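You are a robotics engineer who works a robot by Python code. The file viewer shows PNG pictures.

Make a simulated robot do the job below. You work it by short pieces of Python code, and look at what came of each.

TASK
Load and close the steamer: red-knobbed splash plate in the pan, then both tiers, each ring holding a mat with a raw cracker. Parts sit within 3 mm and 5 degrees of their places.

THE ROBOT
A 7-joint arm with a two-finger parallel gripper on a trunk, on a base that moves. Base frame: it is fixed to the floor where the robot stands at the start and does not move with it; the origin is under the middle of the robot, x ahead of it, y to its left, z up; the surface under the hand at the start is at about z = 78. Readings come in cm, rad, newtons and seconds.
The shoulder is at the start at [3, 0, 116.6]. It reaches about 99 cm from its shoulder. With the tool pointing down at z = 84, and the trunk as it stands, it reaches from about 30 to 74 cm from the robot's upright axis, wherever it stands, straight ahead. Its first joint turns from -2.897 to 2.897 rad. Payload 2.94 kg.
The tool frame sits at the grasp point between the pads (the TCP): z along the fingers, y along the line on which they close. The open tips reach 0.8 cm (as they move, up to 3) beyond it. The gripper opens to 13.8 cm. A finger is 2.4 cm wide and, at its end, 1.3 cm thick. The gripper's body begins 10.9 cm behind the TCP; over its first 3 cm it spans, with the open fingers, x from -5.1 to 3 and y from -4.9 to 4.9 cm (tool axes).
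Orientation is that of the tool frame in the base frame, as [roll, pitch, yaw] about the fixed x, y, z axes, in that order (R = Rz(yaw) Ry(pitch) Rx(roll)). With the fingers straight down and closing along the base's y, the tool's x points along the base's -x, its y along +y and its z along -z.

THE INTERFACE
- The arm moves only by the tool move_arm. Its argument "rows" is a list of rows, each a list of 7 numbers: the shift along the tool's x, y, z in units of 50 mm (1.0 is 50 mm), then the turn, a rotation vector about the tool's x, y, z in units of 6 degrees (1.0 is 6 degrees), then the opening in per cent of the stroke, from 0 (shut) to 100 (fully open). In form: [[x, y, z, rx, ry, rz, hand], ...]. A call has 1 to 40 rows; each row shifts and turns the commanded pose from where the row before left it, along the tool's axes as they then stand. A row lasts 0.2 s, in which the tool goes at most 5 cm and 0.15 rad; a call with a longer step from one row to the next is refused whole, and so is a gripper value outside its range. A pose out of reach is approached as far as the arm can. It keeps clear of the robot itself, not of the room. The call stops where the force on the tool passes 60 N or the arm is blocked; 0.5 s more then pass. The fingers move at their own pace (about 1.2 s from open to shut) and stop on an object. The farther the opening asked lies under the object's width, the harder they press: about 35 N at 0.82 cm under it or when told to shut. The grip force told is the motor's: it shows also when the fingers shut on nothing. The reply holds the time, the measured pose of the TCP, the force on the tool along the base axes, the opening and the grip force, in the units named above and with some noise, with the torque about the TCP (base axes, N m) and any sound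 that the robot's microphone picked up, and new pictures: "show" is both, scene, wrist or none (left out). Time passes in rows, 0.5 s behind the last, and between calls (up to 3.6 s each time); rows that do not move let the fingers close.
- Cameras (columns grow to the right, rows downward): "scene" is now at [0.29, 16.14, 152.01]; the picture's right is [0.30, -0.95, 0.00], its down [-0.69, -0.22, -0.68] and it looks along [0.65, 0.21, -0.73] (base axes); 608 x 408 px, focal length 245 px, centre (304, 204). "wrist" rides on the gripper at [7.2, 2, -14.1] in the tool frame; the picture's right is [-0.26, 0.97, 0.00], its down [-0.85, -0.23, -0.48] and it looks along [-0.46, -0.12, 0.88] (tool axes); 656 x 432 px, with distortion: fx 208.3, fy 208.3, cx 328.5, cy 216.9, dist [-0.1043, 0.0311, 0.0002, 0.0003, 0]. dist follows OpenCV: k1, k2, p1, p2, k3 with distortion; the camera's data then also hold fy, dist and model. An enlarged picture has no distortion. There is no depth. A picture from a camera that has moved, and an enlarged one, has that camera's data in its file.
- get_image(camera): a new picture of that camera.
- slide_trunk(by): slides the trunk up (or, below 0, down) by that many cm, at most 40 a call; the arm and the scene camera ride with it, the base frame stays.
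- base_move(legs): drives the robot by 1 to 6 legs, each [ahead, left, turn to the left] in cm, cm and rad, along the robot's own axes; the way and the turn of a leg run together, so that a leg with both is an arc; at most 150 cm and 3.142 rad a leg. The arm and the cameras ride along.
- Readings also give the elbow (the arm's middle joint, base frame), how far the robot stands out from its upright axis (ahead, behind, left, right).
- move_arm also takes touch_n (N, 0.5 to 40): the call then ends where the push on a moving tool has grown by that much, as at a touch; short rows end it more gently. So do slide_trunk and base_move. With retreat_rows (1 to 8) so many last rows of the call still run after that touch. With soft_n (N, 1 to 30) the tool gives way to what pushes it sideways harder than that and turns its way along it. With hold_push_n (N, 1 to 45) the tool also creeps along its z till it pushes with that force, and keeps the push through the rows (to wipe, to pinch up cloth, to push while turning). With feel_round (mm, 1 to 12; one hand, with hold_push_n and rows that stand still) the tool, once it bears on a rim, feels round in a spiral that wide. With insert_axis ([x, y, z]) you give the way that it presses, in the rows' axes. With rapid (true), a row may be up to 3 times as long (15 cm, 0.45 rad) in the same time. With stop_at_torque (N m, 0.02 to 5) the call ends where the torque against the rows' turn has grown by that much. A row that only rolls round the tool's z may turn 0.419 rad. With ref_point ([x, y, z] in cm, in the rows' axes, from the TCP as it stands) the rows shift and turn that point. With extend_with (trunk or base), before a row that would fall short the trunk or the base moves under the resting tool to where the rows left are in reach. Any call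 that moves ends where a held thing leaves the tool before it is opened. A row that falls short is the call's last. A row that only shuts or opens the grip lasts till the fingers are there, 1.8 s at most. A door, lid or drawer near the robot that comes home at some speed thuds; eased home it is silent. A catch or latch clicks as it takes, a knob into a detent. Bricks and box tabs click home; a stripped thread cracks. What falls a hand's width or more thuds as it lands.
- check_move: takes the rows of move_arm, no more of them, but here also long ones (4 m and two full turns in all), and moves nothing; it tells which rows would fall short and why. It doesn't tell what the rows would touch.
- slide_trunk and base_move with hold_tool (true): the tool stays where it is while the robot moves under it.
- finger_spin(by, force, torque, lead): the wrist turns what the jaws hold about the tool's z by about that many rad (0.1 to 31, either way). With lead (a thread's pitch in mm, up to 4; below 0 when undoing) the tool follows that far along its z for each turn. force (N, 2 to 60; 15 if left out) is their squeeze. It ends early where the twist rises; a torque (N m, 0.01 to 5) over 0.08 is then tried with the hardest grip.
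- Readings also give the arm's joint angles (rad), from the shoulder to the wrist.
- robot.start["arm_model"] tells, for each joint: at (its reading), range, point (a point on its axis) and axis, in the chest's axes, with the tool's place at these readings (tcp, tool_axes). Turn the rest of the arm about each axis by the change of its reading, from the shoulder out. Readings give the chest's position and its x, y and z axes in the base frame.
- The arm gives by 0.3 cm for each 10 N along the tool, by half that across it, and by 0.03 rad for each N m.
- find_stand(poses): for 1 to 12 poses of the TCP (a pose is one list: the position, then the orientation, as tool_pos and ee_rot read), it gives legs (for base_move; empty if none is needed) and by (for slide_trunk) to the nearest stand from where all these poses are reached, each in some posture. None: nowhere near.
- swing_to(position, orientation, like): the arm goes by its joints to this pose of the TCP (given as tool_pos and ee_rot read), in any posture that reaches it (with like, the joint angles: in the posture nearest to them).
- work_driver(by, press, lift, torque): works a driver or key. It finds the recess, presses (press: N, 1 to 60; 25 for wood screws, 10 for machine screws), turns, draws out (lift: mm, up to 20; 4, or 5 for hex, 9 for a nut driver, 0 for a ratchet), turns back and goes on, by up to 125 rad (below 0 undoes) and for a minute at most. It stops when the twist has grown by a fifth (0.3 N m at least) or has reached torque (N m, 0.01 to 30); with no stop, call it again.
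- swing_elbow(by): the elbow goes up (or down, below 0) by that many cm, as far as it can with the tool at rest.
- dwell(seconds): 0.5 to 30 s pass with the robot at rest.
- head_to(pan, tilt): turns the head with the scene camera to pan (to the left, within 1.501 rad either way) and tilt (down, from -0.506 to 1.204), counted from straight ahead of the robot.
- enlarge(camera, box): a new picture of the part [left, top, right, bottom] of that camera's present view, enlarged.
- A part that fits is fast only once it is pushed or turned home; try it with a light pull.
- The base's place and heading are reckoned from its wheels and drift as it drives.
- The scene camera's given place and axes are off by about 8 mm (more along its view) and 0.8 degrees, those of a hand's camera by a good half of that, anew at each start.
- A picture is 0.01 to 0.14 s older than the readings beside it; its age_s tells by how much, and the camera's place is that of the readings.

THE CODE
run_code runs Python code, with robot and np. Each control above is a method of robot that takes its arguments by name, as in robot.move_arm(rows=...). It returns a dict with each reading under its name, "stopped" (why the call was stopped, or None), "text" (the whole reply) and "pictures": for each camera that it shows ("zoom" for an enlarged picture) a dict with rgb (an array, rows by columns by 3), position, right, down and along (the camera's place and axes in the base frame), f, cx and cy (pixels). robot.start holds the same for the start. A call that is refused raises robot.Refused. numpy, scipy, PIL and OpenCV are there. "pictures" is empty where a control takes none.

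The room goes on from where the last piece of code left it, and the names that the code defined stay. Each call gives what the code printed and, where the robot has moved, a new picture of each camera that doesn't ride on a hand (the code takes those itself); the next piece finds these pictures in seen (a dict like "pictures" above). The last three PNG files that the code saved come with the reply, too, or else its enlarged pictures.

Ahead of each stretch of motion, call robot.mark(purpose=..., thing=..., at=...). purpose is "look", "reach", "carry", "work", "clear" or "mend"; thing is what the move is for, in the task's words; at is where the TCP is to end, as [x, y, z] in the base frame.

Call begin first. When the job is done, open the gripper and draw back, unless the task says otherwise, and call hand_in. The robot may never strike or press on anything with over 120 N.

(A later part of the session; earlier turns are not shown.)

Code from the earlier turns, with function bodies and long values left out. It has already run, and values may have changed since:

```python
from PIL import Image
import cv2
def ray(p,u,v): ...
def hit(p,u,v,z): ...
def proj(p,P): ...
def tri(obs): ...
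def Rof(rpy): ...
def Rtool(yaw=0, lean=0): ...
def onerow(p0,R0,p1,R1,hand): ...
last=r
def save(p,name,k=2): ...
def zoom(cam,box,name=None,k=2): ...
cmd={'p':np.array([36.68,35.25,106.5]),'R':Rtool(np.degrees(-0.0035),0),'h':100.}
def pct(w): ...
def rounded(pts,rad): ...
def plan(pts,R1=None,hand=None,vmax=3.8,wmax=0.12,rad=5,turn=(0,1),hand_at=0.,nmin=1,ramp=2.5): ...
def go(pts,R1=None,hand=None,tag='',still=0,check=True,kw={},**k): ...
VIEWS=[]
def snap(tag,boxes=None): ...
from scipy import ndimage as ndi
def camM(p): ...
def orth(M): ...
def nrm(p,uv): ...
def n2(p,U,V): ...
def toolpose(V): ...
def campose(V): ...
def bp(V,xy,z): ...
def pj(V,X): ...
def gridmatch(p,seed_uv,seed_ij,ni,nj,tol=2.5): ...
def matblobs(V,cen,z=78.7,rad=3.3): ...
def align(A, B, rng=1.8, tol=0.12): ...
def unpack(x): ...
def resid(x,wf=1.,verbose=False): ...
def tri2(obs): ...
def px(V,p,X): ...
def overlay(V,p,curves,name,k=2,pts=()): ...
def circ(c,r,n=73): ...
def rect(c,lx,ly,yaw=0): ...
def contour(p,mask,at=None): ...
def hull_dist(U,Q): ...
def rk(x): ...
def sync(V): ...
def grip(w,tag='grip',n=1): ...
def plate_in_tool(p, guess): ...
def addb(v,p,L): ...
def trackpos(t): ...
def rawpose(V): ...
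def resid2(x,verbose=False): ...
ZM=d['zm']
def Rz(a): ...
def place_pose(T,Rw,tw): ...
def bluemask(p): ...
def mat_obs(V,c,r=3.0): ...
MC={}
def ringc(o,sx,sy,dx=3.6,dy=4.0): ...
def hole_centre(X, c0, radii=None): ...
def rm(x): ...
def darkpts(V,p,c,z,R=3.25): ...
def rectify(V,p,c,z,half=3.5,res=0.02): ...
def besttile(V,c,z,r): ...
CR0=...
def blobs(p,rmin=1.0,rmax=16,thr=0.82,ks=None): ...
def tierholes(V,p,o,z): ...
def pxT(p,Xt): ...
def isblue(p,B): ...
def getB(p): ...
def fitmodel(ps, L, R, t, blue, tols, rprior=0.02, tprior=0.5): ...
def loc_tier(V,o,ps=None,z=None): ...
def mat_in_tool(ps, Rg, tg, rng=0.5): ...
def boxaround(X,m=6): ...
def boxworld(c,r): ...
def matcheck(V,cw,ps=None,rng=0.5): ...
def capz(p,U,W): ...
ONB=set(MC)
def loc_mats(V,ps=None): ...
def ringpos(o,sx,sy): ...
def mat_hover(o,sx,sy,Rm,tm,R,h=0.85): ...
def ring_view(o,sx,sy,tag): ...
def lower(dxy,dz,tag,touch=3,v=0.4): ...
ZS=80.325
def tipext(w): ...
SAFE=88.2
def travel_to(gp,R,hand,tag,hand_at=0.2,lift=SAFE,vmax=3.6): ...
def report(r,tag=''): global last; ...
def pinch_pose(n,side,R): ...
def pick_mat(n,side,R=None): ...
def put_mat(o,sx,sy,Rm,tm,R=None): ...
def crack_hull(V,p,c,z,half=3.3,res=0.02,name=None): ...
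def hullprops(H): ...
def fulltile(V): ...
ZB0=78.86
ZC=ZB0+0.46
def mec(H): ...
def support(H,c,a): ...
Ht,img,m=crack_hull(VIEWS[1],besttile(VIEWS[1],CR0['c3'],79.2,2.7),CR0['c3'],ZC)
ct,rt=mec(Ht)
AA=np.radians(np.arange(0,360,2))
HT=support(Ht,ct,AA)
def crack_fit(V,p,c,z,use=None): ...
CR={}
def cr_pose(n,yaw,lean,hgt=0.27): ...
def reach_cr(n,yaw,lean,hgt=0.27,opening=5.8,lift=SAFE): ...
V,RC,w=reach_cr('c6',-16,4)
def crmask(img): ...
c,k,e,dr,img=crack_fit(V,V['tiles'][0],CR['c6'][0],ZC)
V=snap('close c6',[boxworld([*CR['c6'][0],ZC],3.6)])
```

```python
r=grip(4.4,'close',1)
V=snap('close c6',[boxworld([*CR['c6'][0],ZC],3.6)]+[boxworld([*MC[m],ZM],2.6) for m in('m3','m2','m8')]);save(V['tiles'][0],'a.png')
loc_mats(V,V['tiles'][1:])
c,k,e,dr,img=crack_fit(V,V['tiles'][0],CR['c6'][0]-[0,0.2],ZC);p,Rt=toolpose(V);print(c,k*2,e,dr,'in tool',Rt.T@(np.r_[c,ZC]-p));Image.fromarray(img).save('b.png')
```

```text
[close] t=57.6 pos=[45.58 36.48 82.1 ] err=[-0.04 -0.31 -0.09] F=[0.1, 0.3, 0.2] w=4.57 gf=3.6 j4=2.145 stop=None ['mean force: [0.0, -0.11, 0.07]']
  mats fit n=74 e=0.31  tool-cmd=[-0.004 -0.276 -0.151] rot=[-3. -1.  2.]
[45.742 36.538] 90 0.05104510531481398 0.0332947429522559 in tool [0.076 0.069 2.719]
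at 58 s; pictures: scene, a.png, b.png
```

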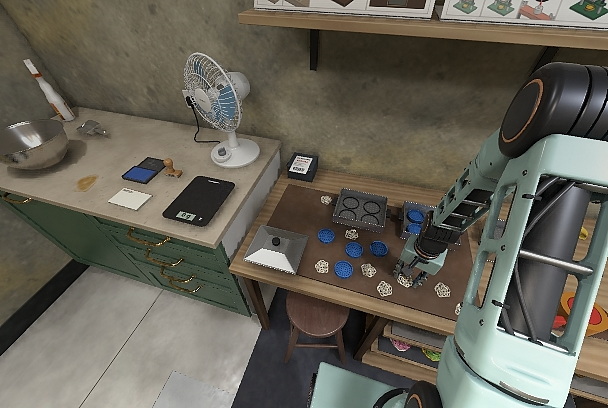

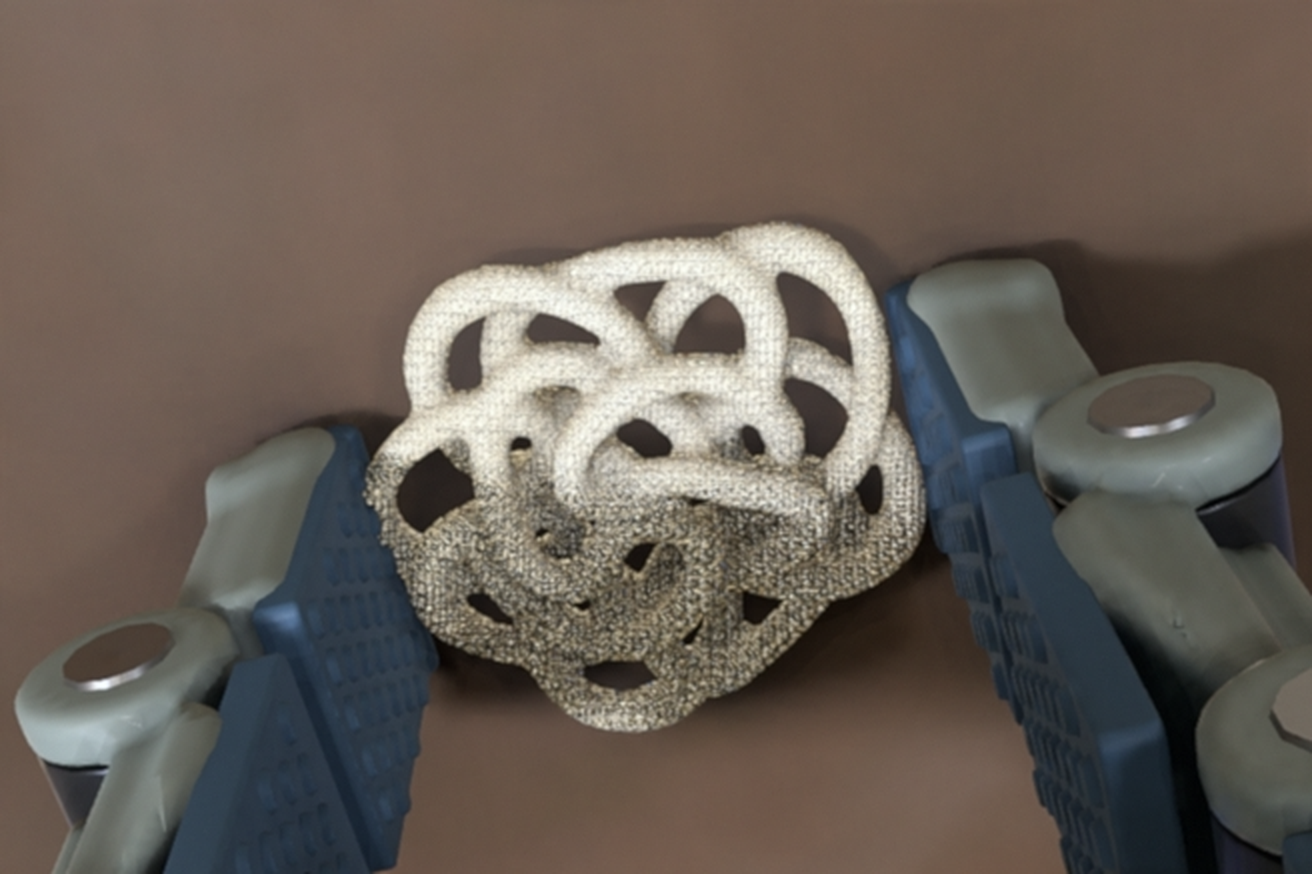

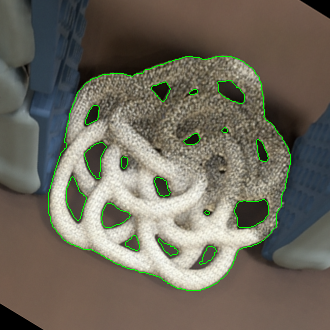

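```python
MOFF={('B',1,-1):np.array([0.058,0.062]),('B',1,1):np.array([0.08,0.09]),('B',-1,-1):np.array([-0.02,0.07]),('B',-1,1):np.array([0.04,0.01])}
ZRIM=ZS-0.02+0.93
def crmask_b(img): return crmask(img)
def cr_in_tool(V,guess):
    p,Rt=toolpose(V);g=p+Rt@guess
    c,k,e,dr,img=crack_fit(V,V['tiles'][0],g[:2],g[2]);t=Rt.T@(np.r_[c,g[2]]-p)
    print('  cracker in tool',t,'world',c,'z %.2f k %d e %.3f dr %.2f'%(g[2],2*k,e,dr));return t,c,e,img
def hover_cr(key,tc,R):
    tgt=ringpos(*key)+0.7*MOFF[key]
    zt=ZRIM+0.2+1.2*np.hypot(R[0,2],R[1,2])-0.08 -R[2,2]*tipext(4.7)   # TCP height at release
    fp=np.r_[tgt-(R@tc)[:2],zt]
    robot.mark(purpose='carry',thing='raw cracker',at=[float(x) for x in fp])
    p0=cmd['p'];z=89.0
    r=go([np.r_[p0[:2],z],np.r_[fp[:2],z],fp+[0,0,0.7]],R,tag='to mat',rad=3,vmax=3.2,turn=(0.15,0.85));assert not r['stopped']
    V=ring_view(*key,'hover cr');t,c,e,img=cr_in_tool(V,tc);p,Rt=toolpose(V)
    print('  offset',c-tgt,'height over release',p[2]-zt)
    save(V['tiles'][0],'a.png');Image.fromarray(img).save('b.png')
    return tgt-c,p[2]-zt,e,t
tc=Rt.T@(np.r_[c,ZC]-p)
dxy,dz,e,tc2=hover_cr(('B',1,1),tc,RC)
```

```text
[to mat] t=60.9 pos=[73.45 33.26 85.14] err=[-0.2  -0.14  0.07] F=[-0.1, 0.3, 0.3] w=4.57 gf=4.1 j4=0.859 stop=None []
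  tier fit n=127 e=0.40mrad  tool-cmd=[-0.146 -0.012 -0.022] rot=[ 0. -2.  1.]
  cracker in tool [0.061 0.064 2.72 ] world [73.655 33.412] z 82.33 k 92 e 0.050 dr 0.02
  offset [-0.128 -0.02 ] height over release 0.6782219246897228
at 61 s; pictures: scene, a.png, b.png
```

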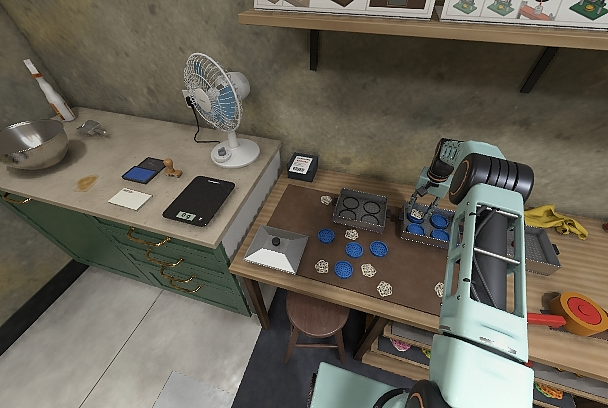

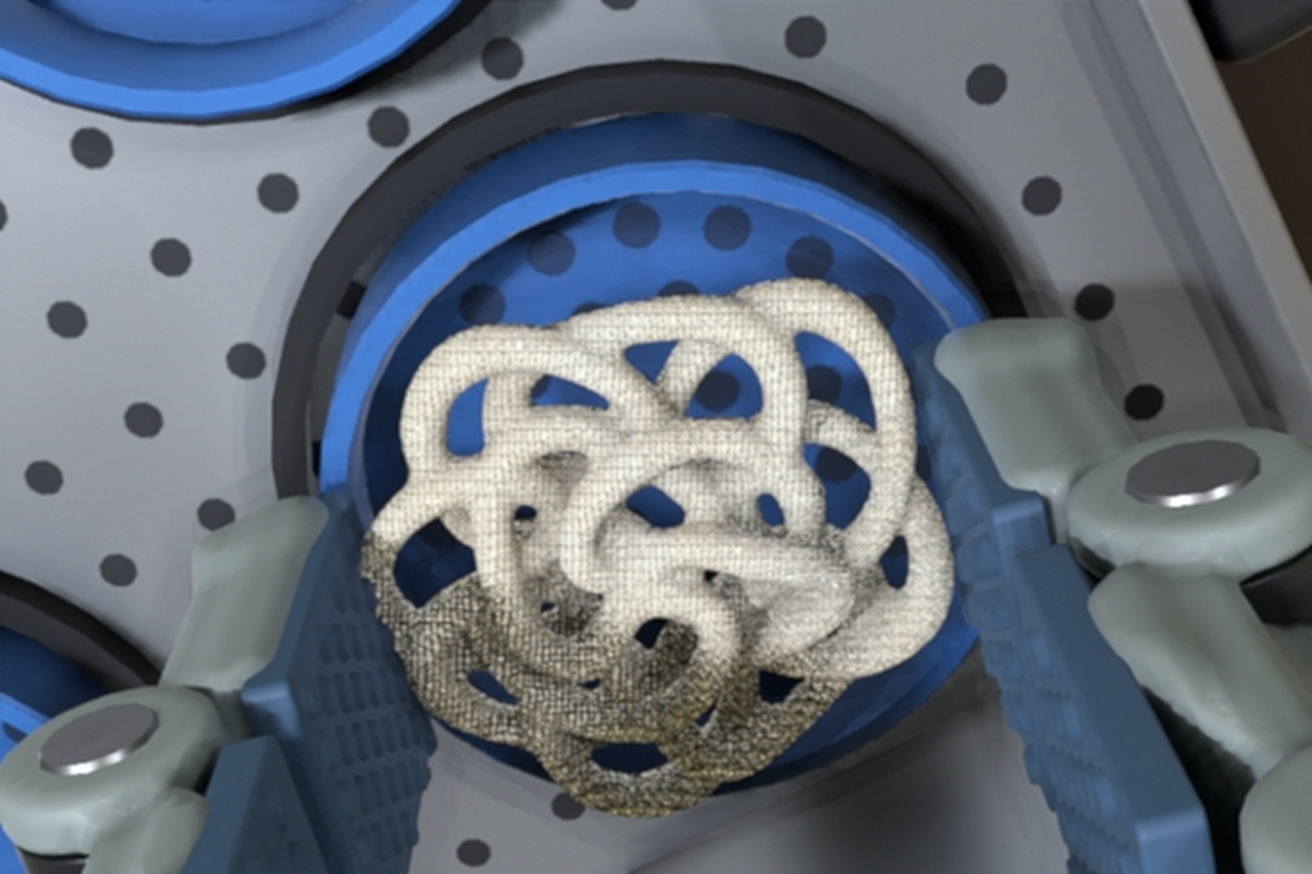

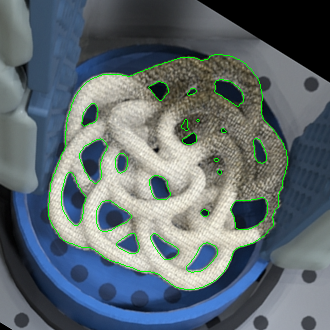

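```python
def release_cr(key,dxy,dz):
    r=lower(dxy,dz,'lower cr',touch=2.5,v=0.4)
    robot.mark(purpose='clear',thing='raw cracker',at=[float(cmd['p'][0]),float(cmd['p'][1]),89.0])
    grip(5.3,'open')
    V=ring_view(*key,'open cr');tgt=ringpos(*key)+MOFF[key]
    c,k,e,dr,img=crack_fit(V,V['tiles'][0],tgt,ZS-0.02+0.46)
    print('  cracker from mat centre',c-tgt,'from ring',c-ringpos(*key),'k',2*k,'e %.3f dr %.2f'%(e,dr))
    overlay(V,V['tiles'][0],[circ([*tgt,ZRIM],3.0),circ([*tgt,ZRIM],2.78)],'c.png');Image.fromarray(img).save('b.png')
    return c-tgt
res=release_cr(('B',1,1),dxy,dz)
```

```text
[lower cr] t=61.7 pos=[73.67 33.4  84.39] err=[-0.11 -0.02  0.  ] F=[0.0, 0.7, 3.1] w=4.57 gf=4.2 j4=0.84 stop=None []
[open] t=62.3 pos=[73.65 33.38 84.36] err=[-0.13 -0.04 -0.03] F=[-0.3, -0.5, 1.5] w=5.32 gf=0.1 j4=0.84 stop=None ['mean force: [-0.16, -0.51, 2.2]']
  tier fit n=130 e=0.50mrad  tool-cmd=[-0.109  0.012  0.04 ] rot=[ 0. -2.  1.]
  cracker from mat centre [0.016 0.044] from ring [0.096 0.134] k 90 e 0.043 dr 0.02
at 62 s; pictures: scene, c.png, b.png
```

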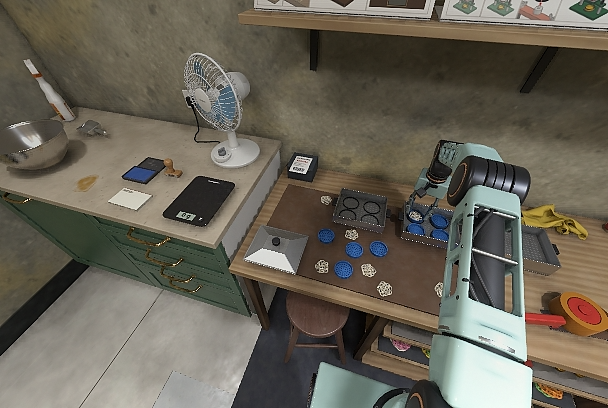

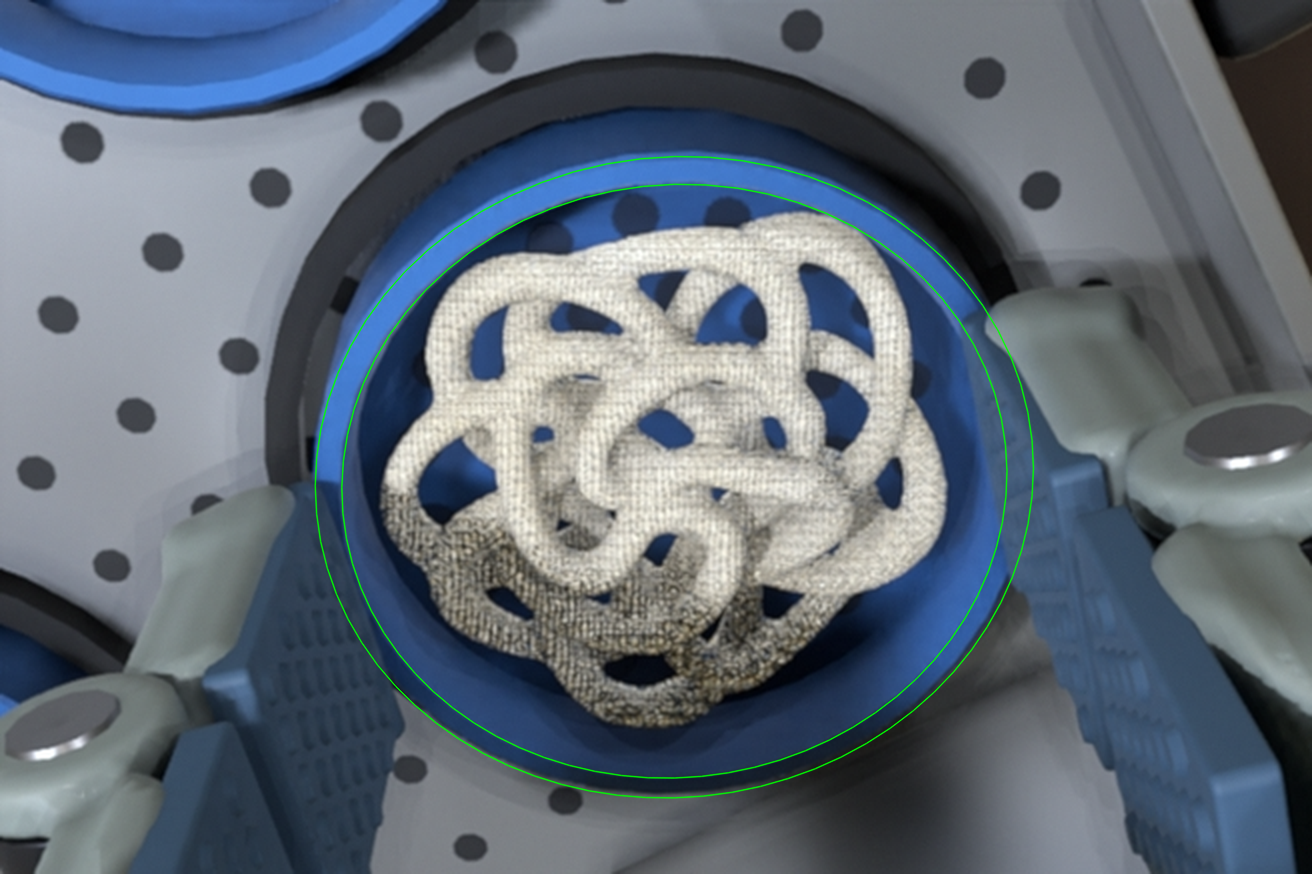

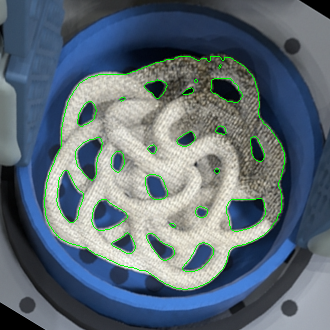

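```python
ZRIM_REL=0.15
def hover_cr(key,tc,R):
    tgt=ringpos(*key)+0.5*MOFF[key]
    zt=ZRIM+0.2+ZRIM_REL+1.2*np.hypot(R[0,2],R[1,2])-0.08 -R[2,2]*tipext(4.7)
    fp=np.r_[tgt-(R@tc)[:2],zt]
    robot.mark(purpose='carry',thing='raw cracker',at=[float(x) for x in fp])
    p0=cmd['p'];z=89.0
    r=go([np.r_[p0[:2],z],np.r_[fp[:2],z],fp+[0.08,0,0.65]],R,tag='to mat',rad=3,vmax=3.2,turn=(0.15,0.85));assert not r['stopped']
    V=ring_view(*key,'hover cr');t,c,e,img=cr_in_tool(V,tc);p,Rt=toolpose(V)
    print('  offset',c-tgt,'height over release',p[2]-zt)
    save(V['tiles'][0],'a.png');Image.fromarray(img).save('b.png')
    return tgt-c,p[2]-zt,e,t
def close_cr(n,V0,ask=4.35):
    r=grip(ask,'close');assert r['grasp_force']>2 and r['width']>4.3
    V=snap('close '+n,[boxworld([*CR[n][0],ZC],3.6)])
    if 'fit' in V0: V['fit']=V0['fit']
    p,Rt=toolpose(V);g=p+Rt[:,2]*((p[2]-ZC)/-Rt[2,2])
    c,k,e,dr,img=crack_fit(V,V['tiles'][0],g[:2],ZC);tc=Rt.T@(np.r_[c,ZC]-p);print('  in tool',tc,'e %.3f'%e);return tc
def do_cracker(n,key,yaw,lean=4,Rput=None):
    V,R,w=reach_cr(n,yaw,lean,hgt=0.36)
    assert abs(last['wrist_force'][2])<3
    tc=close_cr(n,V)
    dxy,dz,e,tc2=hover_cr(key,tc,R if Rput is None else Rput)
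    assert e<0.1 and np.abs(dxy).max()<0.5 and 0.3<dz<1.1 and np.abs(tc2-tc).max()<0.25
    res=release_cr(key,dxy,dz)
    assert np.linalg.norm(res)<0.25
do_cracker('c7',('B',1,-1),-8)
```

```text
[to c7] t=65.6 pos=[45.31 25.05 82.09] err=[-0.13 -0.33 -0.19] F=[-0.1, -0.8, -0.1] w=5.79 gf=0.1 j4=2.059 stop=None []
  cracker [45.594 25.439] moved [0.037 0.082] 134 e 0.045 dr 0.04 tool error [-0.026 -0.162 -0.033] width 4.626681129696522 tip over board 0.3259966426868601
[close] t=66.1 pos=[45.32 25.05 82.09] err=[-0.12 -0.33 -0.19] F=[0.0, 0.3, 0.1] w=4.58 gf=6.3 j4=2.059 stop=None ['mean force: [-0.01, -0.38, 0.18]']
  in tool [-0.065  0.122  2.807] e 0.044
[to mat] t=69.5 pos=[73.46 24.49 84.81] err=[-0.01 -0.23 -0.36] F=[0.3, -0.2, -0.5] w=4.58 gf=5.9 j4=0.709 stop=None []
  tier fit n=155 e=0.44mrad  tool-cmd=[ 0.033 -0.088 -0.326] rot=[2. 3. 1.]
  cracker in tool [-0.107  0.085  2.809] world [73.802 24.677] z 82.05 k 136 e 0.037 dr 0.03
  offset [ 0.141 -0.125] height over release 0.3241462240393531
[lower cr] t=70.3 pos=[73.22 24.74 84.56] err=[-0.11 -0.1  -0.28] F=[-1.0, 0.8, -0.3] w=4.58 gf=5.9 j4=0.731 stop=None []
[open] t=70.9 pos=[73.21 24.74 84.57] err=[-0.12 -0.1  -0.27] F=[0.0, 0.9, 0.1] w=5.27 gf=0.0 j4=0.731 stop=None ['mean force: [-0.38, 0.07, -0.14]']
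  tier fit n=154 e=0.50mrad  tool-cmd=[ 0.01  -0.055 -0.217] rot=[1. 1. 1.]
  cracker from mat centre [-0.076 -0.011] from ring [-0.018  0.051] k 140 e 0.039 dr -0.01
at 71 s; pictures: scene, a.png, c.png, b.png
```

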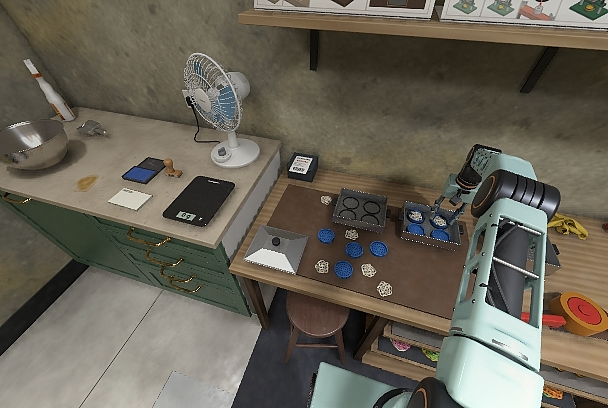

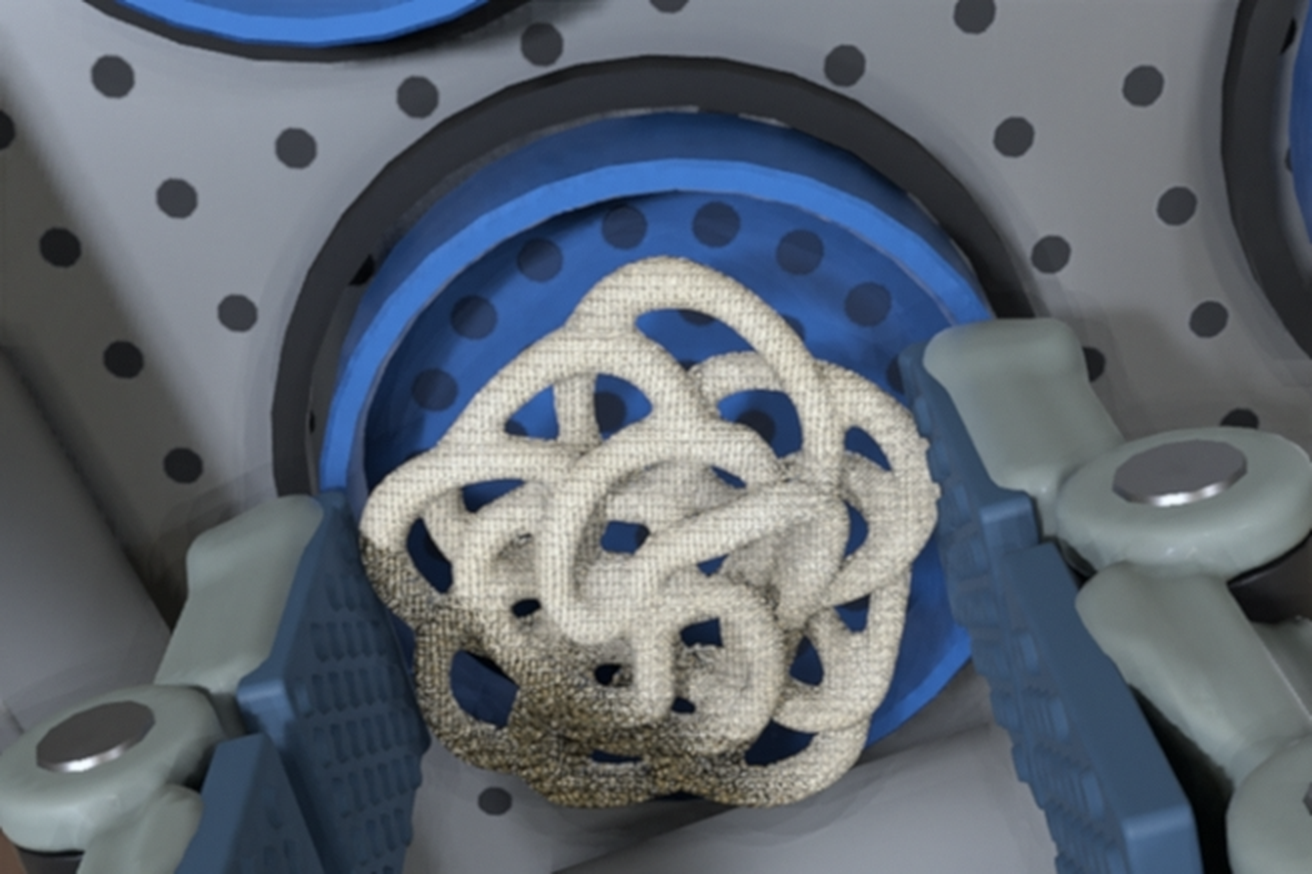

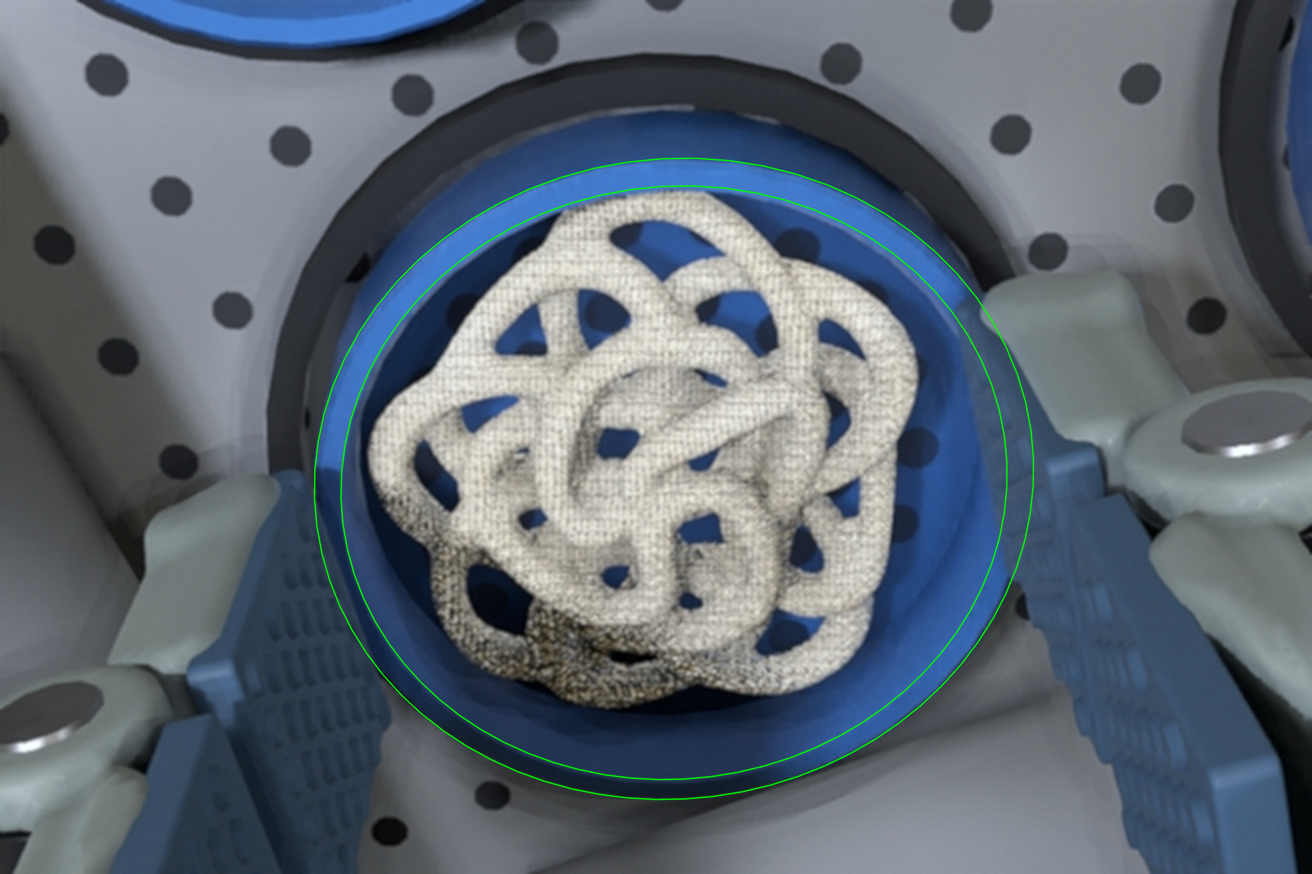

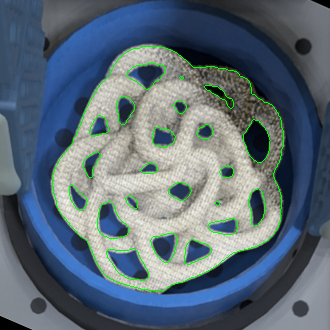

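```python
cmd['p']=cmd['p']+[-0.08,-0.17,-0.14]
def reach_cr(n,yaw,lean,hgt=0.36,opening=5.8,lift=SAFE):
    gp,R,w=cr_pose(n,yaw,lean,hgt)
    robot.mark(purpose='reach',thing='raw cracker',at=[float(x) for x in gp])
    r=travel_to(gp+[0,0.05,0.03],R,pct(opening),'to '+n,hand_at=0.22,lift=lift);assert not r['stopped']
    V=snap('at '+n,[boxworld([*CR[n][0],ZC],3.6)]+[boxworld([*MC[m],ZM],2.6) for m in sorted(ONB) if np.linalg.norm(MC[m]-CR[n][0])<22])
    if len(V['tiles'])>1:
        nn,e=loc_mats(V,V['tiles'][1:])
        if nn<25: V.pop('fit')
    c,k,e,dr,img=crack_fit(V,V['tiles'][0],CR[n][0],ZC);p,Rt=toolpose(V)
    print('  cracker moved',c-CR[n][0],k*2,'e %.3f dr %.2f'%(e,dr),'tool error',p-gp,'tip over board %.2f'%((p+Rt[:,2]*tipext(4.7))[2]-ZB0))
    save(V['tiles'][0],'a.png');Image.fromarray(img).save('b.png')
    assert np.abs(c-CR[n][0]).max()<0.4 and abs((p-gp)[2])<0.22
    return V,R,w
def hover_cr(key,tc,R):
    tgt=ringpos(*key)+0.5*MOFF[key]
    zt=ZRIM+0.2+ZRIM_REL+1.2*np.hypot(R[0,2],R[1,2])-0.08 -R[2,2]*tipext(4.7)
    fp=np.r_[tgt-(R@tc)[:2],zt]
    robot.mark(purpose='carry',thing='raw cracker',at=[float(x) for x in fp])
    p0=cmd['p'];z=89.0
    r=go([np.r_[p0[:2],z],np.r_[fp[:2],z],fp+[0,0,0.65]],R,tag='to mat',rad=3,vmax=3.2,turn=(0.15,0.85));assert not r['stopped']
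    V=ring_view(*key,'hover cr');t,c,e,img=cr_in_tool(V,tc);p,Rt=toolpose(V)
    print('  offset',c-tgt,'height over release %.2f'%(p[2]-zt))
    save(V['tiles'][0],'a.png');Image.fromarray(img).save('b.png')
    return tgt-c,p[2]-zt,e,t
do_cracker('c8',('B',-1,-1),-8)
```

```text
[to c8] t=74.3 pos=[40.1  19.63 82.17] err=[ 0.08 -0.04 -0.01] F=[0.7, 0.2, 0.1] w=5.77 gf=0.2 j4=2.14 stop=None []
  cracker moved [0.052 0.075] 234 e 0.032 dr 0.03 tool error [ 0.086 -0.01   0.04 ] tip over board 0.40
[close] t=74.8 pos=[40.14 19.6  82.4 ] err=[ 0.12 -0.07  0.22] F=[-1.4, 0.5, 4.7] w=4.74 gf=12.0 j4=2.142 stop=None ['mean force: [-0.34, 0.39, 1.99]']
  in tool [0.017 0.013 2.987] e 0.043
[to mat] t=75.9 pos=[40.21 19.67 84.73] err=[-25.82  -5.23  -0.44] F=[0.5, 0.1, 0.2] w=4.34 gf=0.0 j4=2.155 stop=stopped in row 4: the held thing left the tool; the commande []
Traceback (most recent call last):
  File "code51", line 27, in <module>
    do_cracker('c8',('B',-1,-1),-8)
    ~~~~~~~~~~^^^^^^^^^^^^^^^^^^^^^
  File "code50", line 24, in do_cracker
    dxy,dz,e,tc2=hover_cr(key,tc,R if Rput is None else Rput)
                 ~~~~~~~~^^^^^^^^^^^^^^^^^^^^^^^^^^^^^^^^^^^^
  File "code51", line 22, in hover_cr
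    r=go([np.r_[p0[:2],z],np.r_[fp[:2],z],fp+[0,0,0.65]],R,tag='to mat',rad=3,vmax=3.2,turn=(0.15,0.85));assert not r['stopped']
                                                                                                                ^^^^^^^^^^^^^^^^
AssertionError
at 76 s; pictures: scene, a.png, b.png
```

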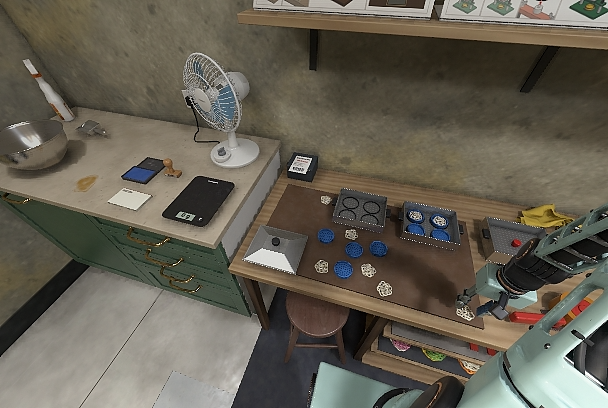

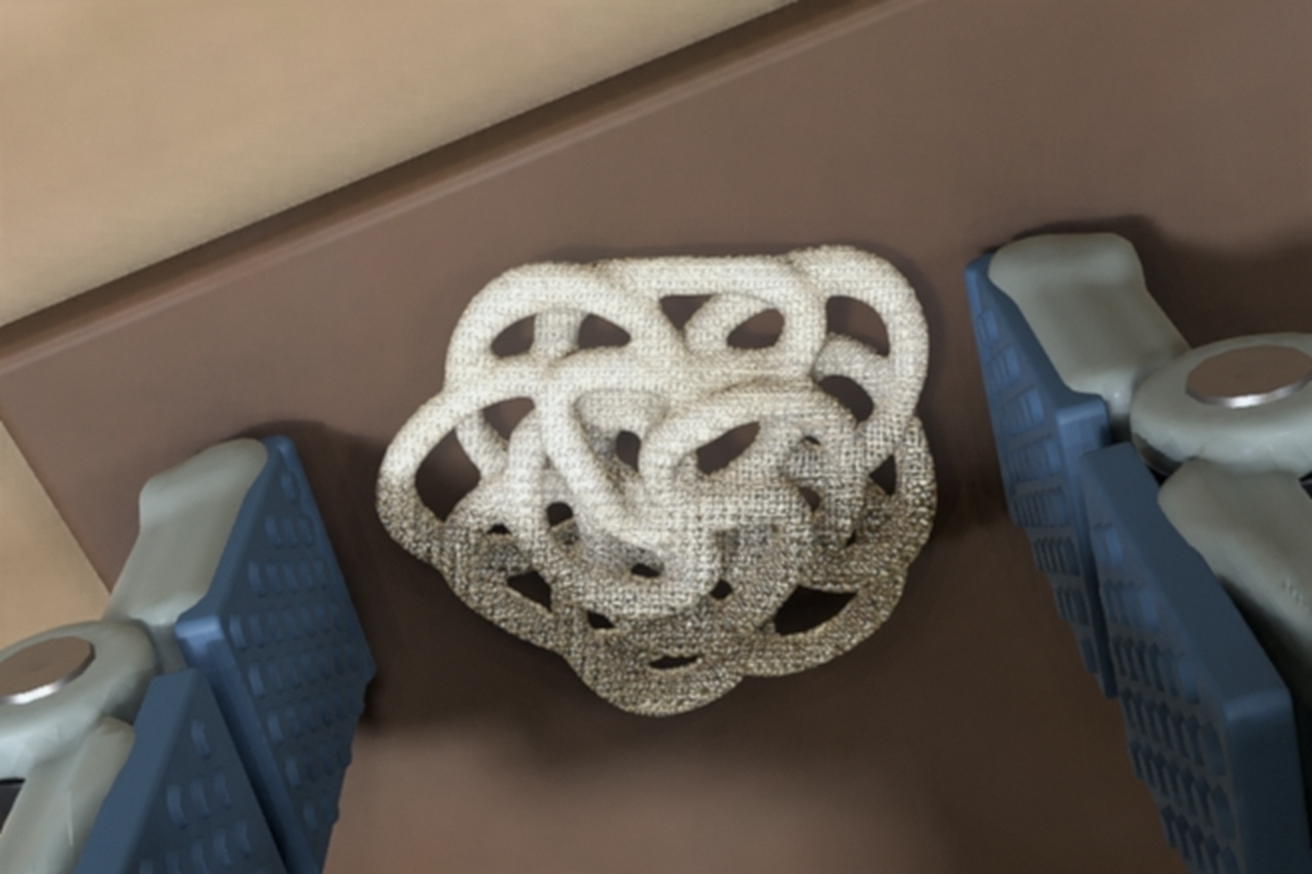

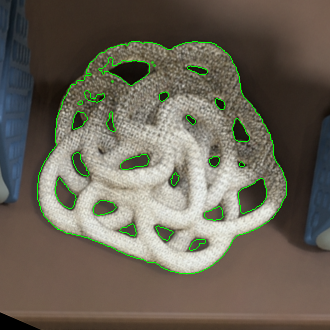

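```python
print(last['text'])
cmd['R']=cmd['R'];cmd['h']=pct(4.35)
V=snap('after slip',[boxworld([*CR['c8'][0],ZC],3.8)]);save(V['full'],'c.png');save(V['tiles'][0],'a.png')
c,k,e,dr,img=crack_fit(V,V['tiles'][0],CR['c8'][0],ZC);print(c,c-CR['c8'][0],2*k,e,dr);Image.fromarray(img).save('b.png')
h=np.roll(HT,k);w=h+np.roll(h,90);print([(int(2*i-90),float(round(w[i],2))) for i in range(20,70,2)])
```

```text
time: 75.9
tool_pos: [40.21, 19.67, 84.73]
ee_rot: [-3.138, 0.072, 3.005]
wrist_force: [0.5, 0.1, 0.2]
torque: [-0.05, 0.01, -0.01]
width: 4.34
grasp_force: 0.0
joint angles: [0.627, 0.637, 0.091, 2.155, -0.093, 0.286, -0.332]
elbow: [24.47, 26.79, 143.26]
joints allow a turn about the tool's z of: [4.538, -3.665]
trunk travel left (down, up): [-38.6, 6.7]
robot x, y, heading: [1.47, 40.57, -0.005]
stands out: [42.9, 28.3, 28.3, 28.3]
chest position: [1.62, 40.55, 116.75]
chest axes: [[1.0, -0.0028, 0.0001], [0.0028, 1.0, 0.0], [-0.0001, 0.0, 1.0]]
head pan, tilt: [0.309, 0.817]
stopped in row 4: the held thing left the tool; the commanded pose is now the measured one
[40.258 19.424] [ 0.04  -0.215] 238 0.021264712283291815 0.045326045019415236
[(-50, 4.73), (-46, 4.7), (-42, 4.74), (-38, 4.76), (-34, 4.75), (-30, 4.79), (-26, 4.83), (-22, 4.84), (-18, 4.85), (-14, 4.83), (-10, 4.85), (-6, 4.9), (-2, 4.95), (2, 4.97), (6, 4.97), (10, 4.97), (14, 4.94), (18, 4.9), (22, 4.84), (26, 4.77), (30, 4.72), (34, 4.72), (38, 4.76), (42, 4.79), (46, 4.79)]
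at 76 s; pictures: c.png, a.png, b.png
```

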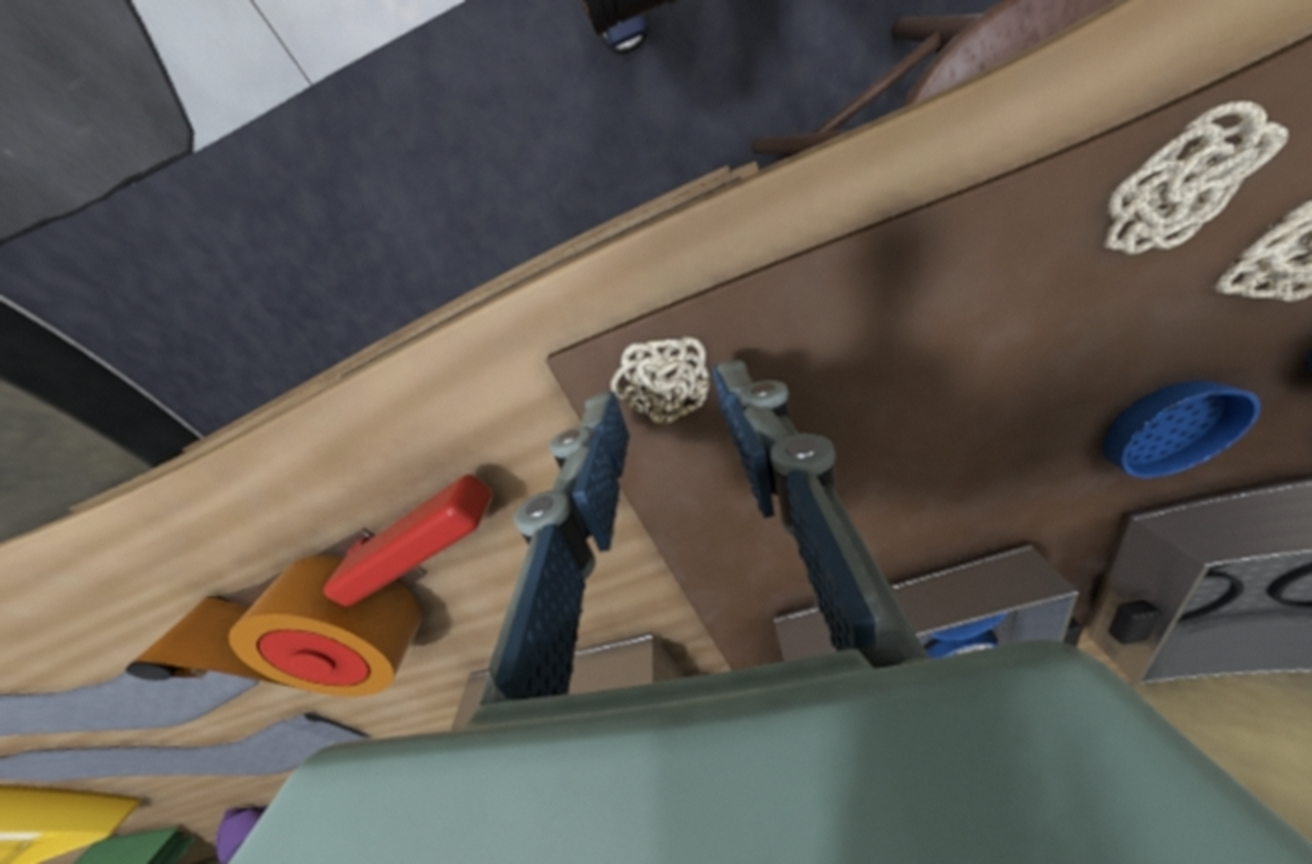

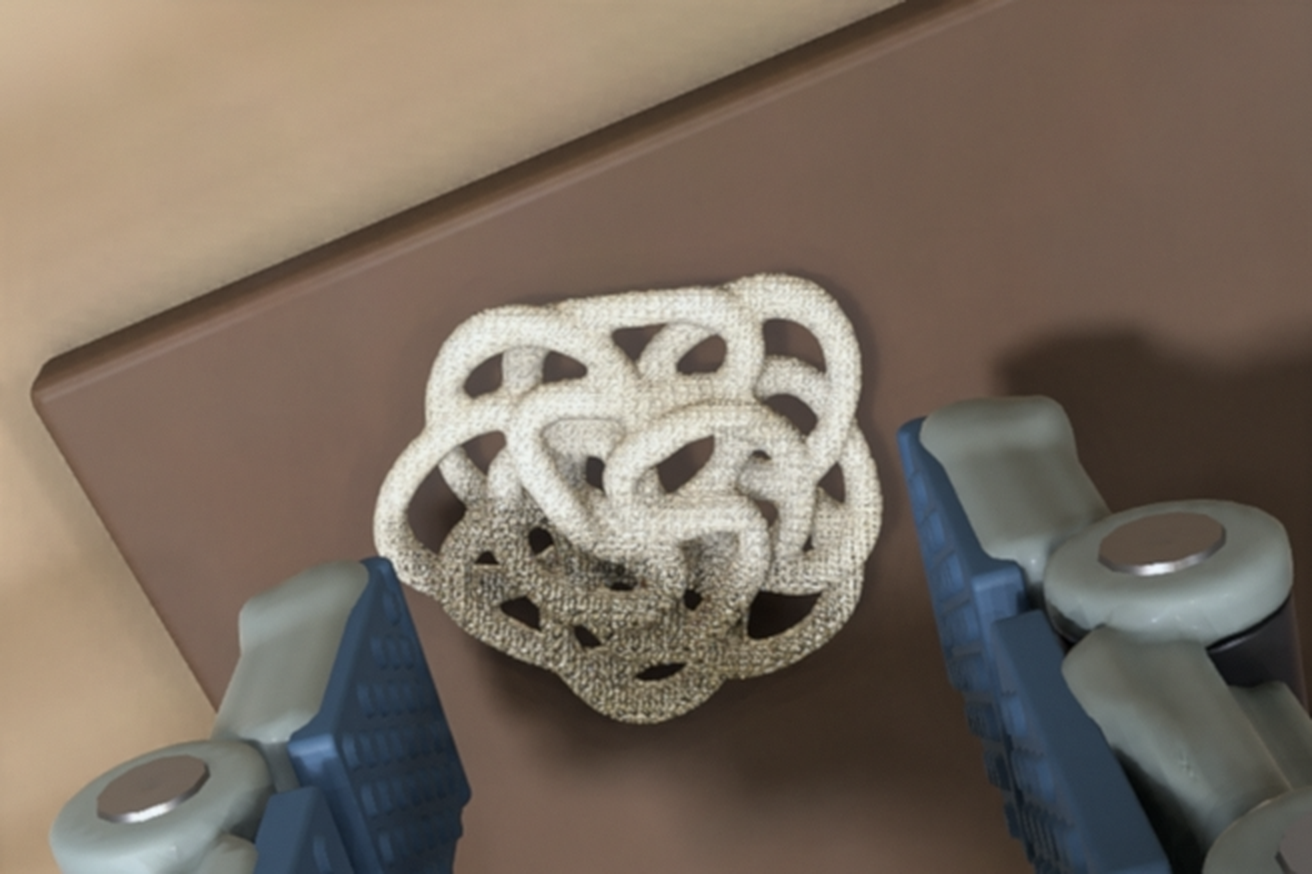

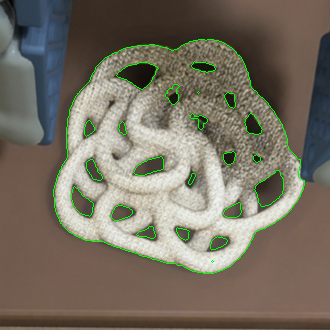

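```python
CR['c8']=(c,k)
cmd['p']=toolpose({**V,'nocmd':True})[0];cmd['R']=orth(Rof(last['ee_rot'])+toolpose(V)[1])
def touch_board(V,gp,n):
    p,Rt=toolpose(V);c,k,e,dr,img=crack_fit(V,V['tiles'][0],CR[n][0],ZC)
    d_=gp-p;d_[:2]+=(c-CR[n][0]) if e<0.08 else 0
    print('  cracker moved',c-CR[n][0],'e %.3f'%e,'move',d_)
    assert np.abs(d_[:2]).max()<0.6
    r=lower(d_[:2],-d_[2]+0.2,'touch',touch=2,v=0.35);return r
gp,RC,w=cr_pose('c8',-12,0,0.12)
robot.mark(purpose='mend',thing='raw cracker',at=[float(x) for x in gp])
r=go([gp+[0,0,1.3]],RC,pct(5.7),tag='regrip',vmax=0.6,nmin=4)
V=snap('pre c8',[boxworld([*CR['c8'][0],ZC],3.6)])
r=touch_board(V,gp,'c8');print('tip over board',r['tool_pos'][2]-tipext(5.7)-ZB0)
r=grip(w-0.35,'close')
V=snap('close c8',[boxworld([*CR['c8'][0],ZC],3.6)]);V['nocmd']=True;save(V['tiles'][0],'a.png');print(w,V['full']['position'])
```

```text
[regrip] t=77.0 pos=[40.09 19.44 83.04] err=[-0.15  0.1  -0.18] F=[-0.4, 0.2, -0.7] w=5.71 gf=0.1 j4=2.089 stop=None []
  cracker moved [ 0.046 -0.044] e 0.022 move [ 0.16  -0.067 -1.216]
[touch] t=79.1 pos=[40.36 19.26 81.81] err=[-0.04 -0.02  0.01] F=[-0.2, 0.2, 1.4] w=5.71 gf=0.2 j4=2.072 stop=stopped in row 6: the force on the tool changed by as much a []
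tip over board 0.06476388289483737
[close] t=79.7 pos=[40.37 19.28 81.86] err=[-0.03  0.    0.05] F=[-0.4, 0.3, 0.6] w=4.76 gf=5.3 j4=2.072 stop=None ['mean force: [0.09, 0.38, 1.01]']
4.823593799185705 [33.65 22.93 95.98]
at 80 s; pictures: scene, a.png
```

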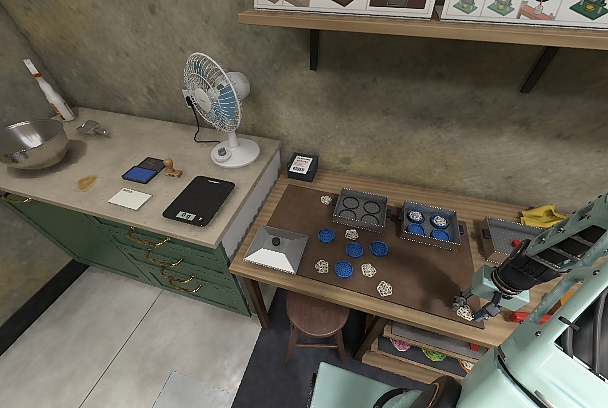

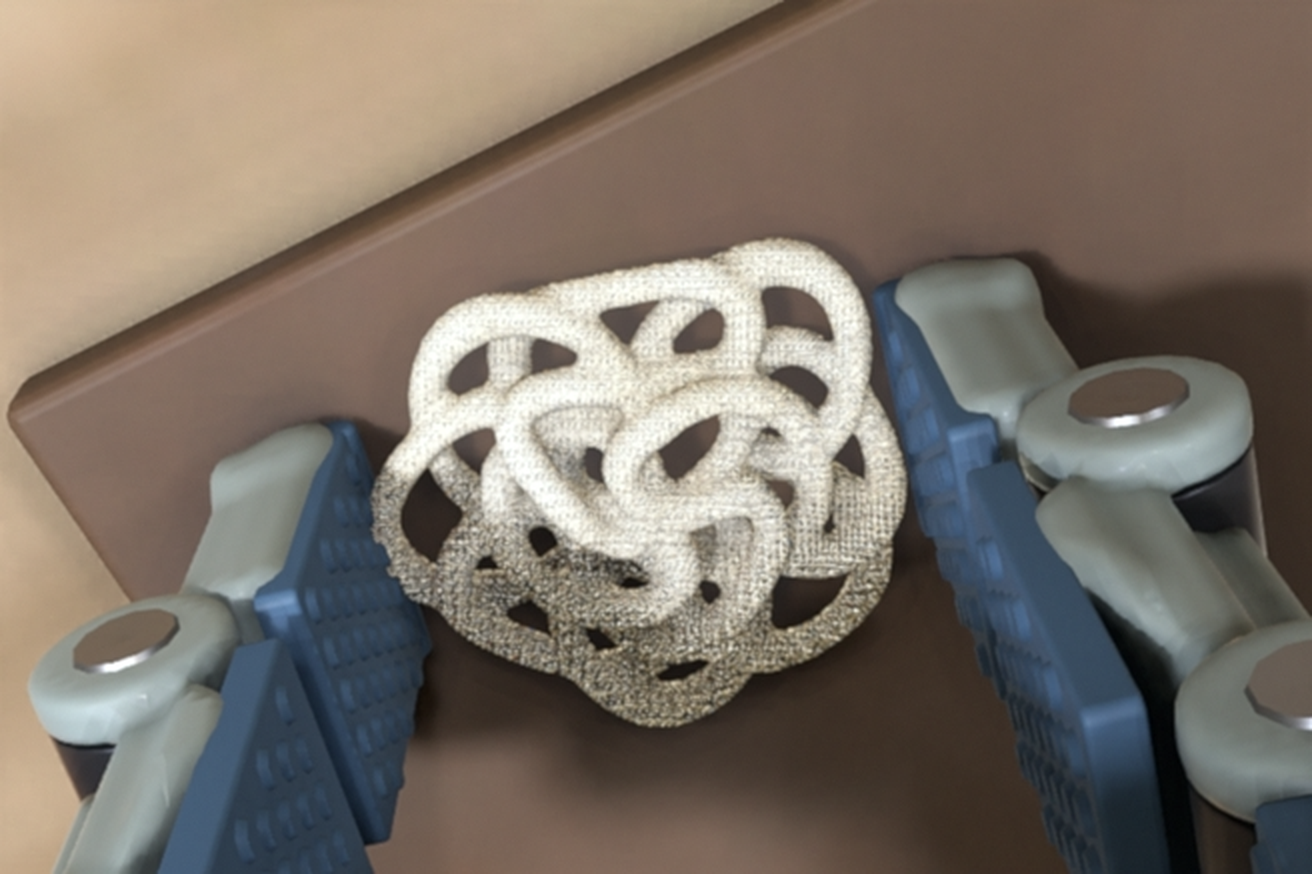

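```python
ZRIM_REL=0.09
def in_hand(V,lean):
    p,Rt=toolpose(V);dz=(tipext(4.7)+0.08+1.2*np.tan(np.radians(lean)))*np.cos(np.radians(lean))-0.46  # TCP over cracker mid-plane when tips touch
    g=p+Rt[:,2]*(dz/-Rt[2,2]);c,k,e,dr,img=crack_fit(V,V['tiles'][0],g[:2],g[2]);tc=Rt.T@(np.r_[c,g[2]]-p);print('  in tool',tc,'e %.3f dr %.2f'%(e,dr));return tc
def deliver(key,tc,R):
    dxy,dz,e,tc2=hover_cr(key,tc,R)
    assert e<0.1 and np.abs(dxy).max()<0.5 and 0.25<dz<1.1 and np.abs(tc2-tc).max()<0.25
    res=release_cr(key,dxy,dz)
    assert np.linalg.norm(res)<0.25
def release_cr(key,dxy,dz):
    r=lower(dxy,dz,'lower cr',touch=2.5,v=0.4)
    robot.mark(purpose='clear',thing='raw cracker',at=[float(cmd['p'][0]),float(cmd['p'][1]),89.0])
    grip(5.4,'open')
    V=ring_view(*key,'open cr');tgt=ringpos(*key)+MOFF[key]
    c,k,e,dr,img=crack_fit(V,V['tiles'][0],tgt,ZS-0.02+0.46)
    print('  cracker from mat centre',c-tgt,'from ring',c-ringpos(*key),'k',2*k,'e %.3f dr %.2f'%(e,dr))
    overlay(V,V['tiles'][0],[circ([*tgt,ZRIM],3.0),circ([*tgt,ZRIM],2.78)],'c.png');Image.fromarray(img).save('b.png')
    return c-tgt
tc=in_hand(V,0)
deliver(('B',-1,-1),tc,RC)
```

```text
in tool [0.135 0.037 2.555] e 0.042 dr 0.02
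[to mat] t=83.0 pos=[66.25 24.9  85.01] err=[-0.1   0.08 -0.02] F=[-0.3, 0.0, 0.8] w=4.76 gf=4.8 j4=1.122 stop=None []
  tier fit n=98 e=0.39mrad  tool-cmd=[ 0.041  0.209 -0.052] rot=[-2. -1. -1.]
  cracker in tool [0.086 0.017 2.555] world [66.31 25.06] z 82.42 k 238 e 0.058 dr 0.00
  offset [0.087 0.174] height over release 0.60
[lower cr] t=84.2 pos=[66.31 24.69 84.32] err=[ 0.05  0.04 -0.11] F=[0.0, 0.3, 0.0] w=4.76 gf=5.3 j4=1.121 stop=stopped in row 2: the force on the tool changed by as much a []
[open] t=84.8 pos=[66.3  24.7  84.32] err=[0.04 0.05 0.  ] F=[0.0, 0.5, 0.1] w=5.36 gf=0.1 j4=1.121 stop=None ['mean force: [0.2, 0.06, 0.36]']
  tier fit n=95 e=0.43mrad  tool-cmd=[0.058 0.127 0.072] rot=[-1. -2. -2.]
  cracker from mat centre [-0.008 -0.168] from ring [-0.028 -0.098] k 244 e 0.028 dr -0.00
at 85 s; pictures: scene, a.png, c.png, b.png
```

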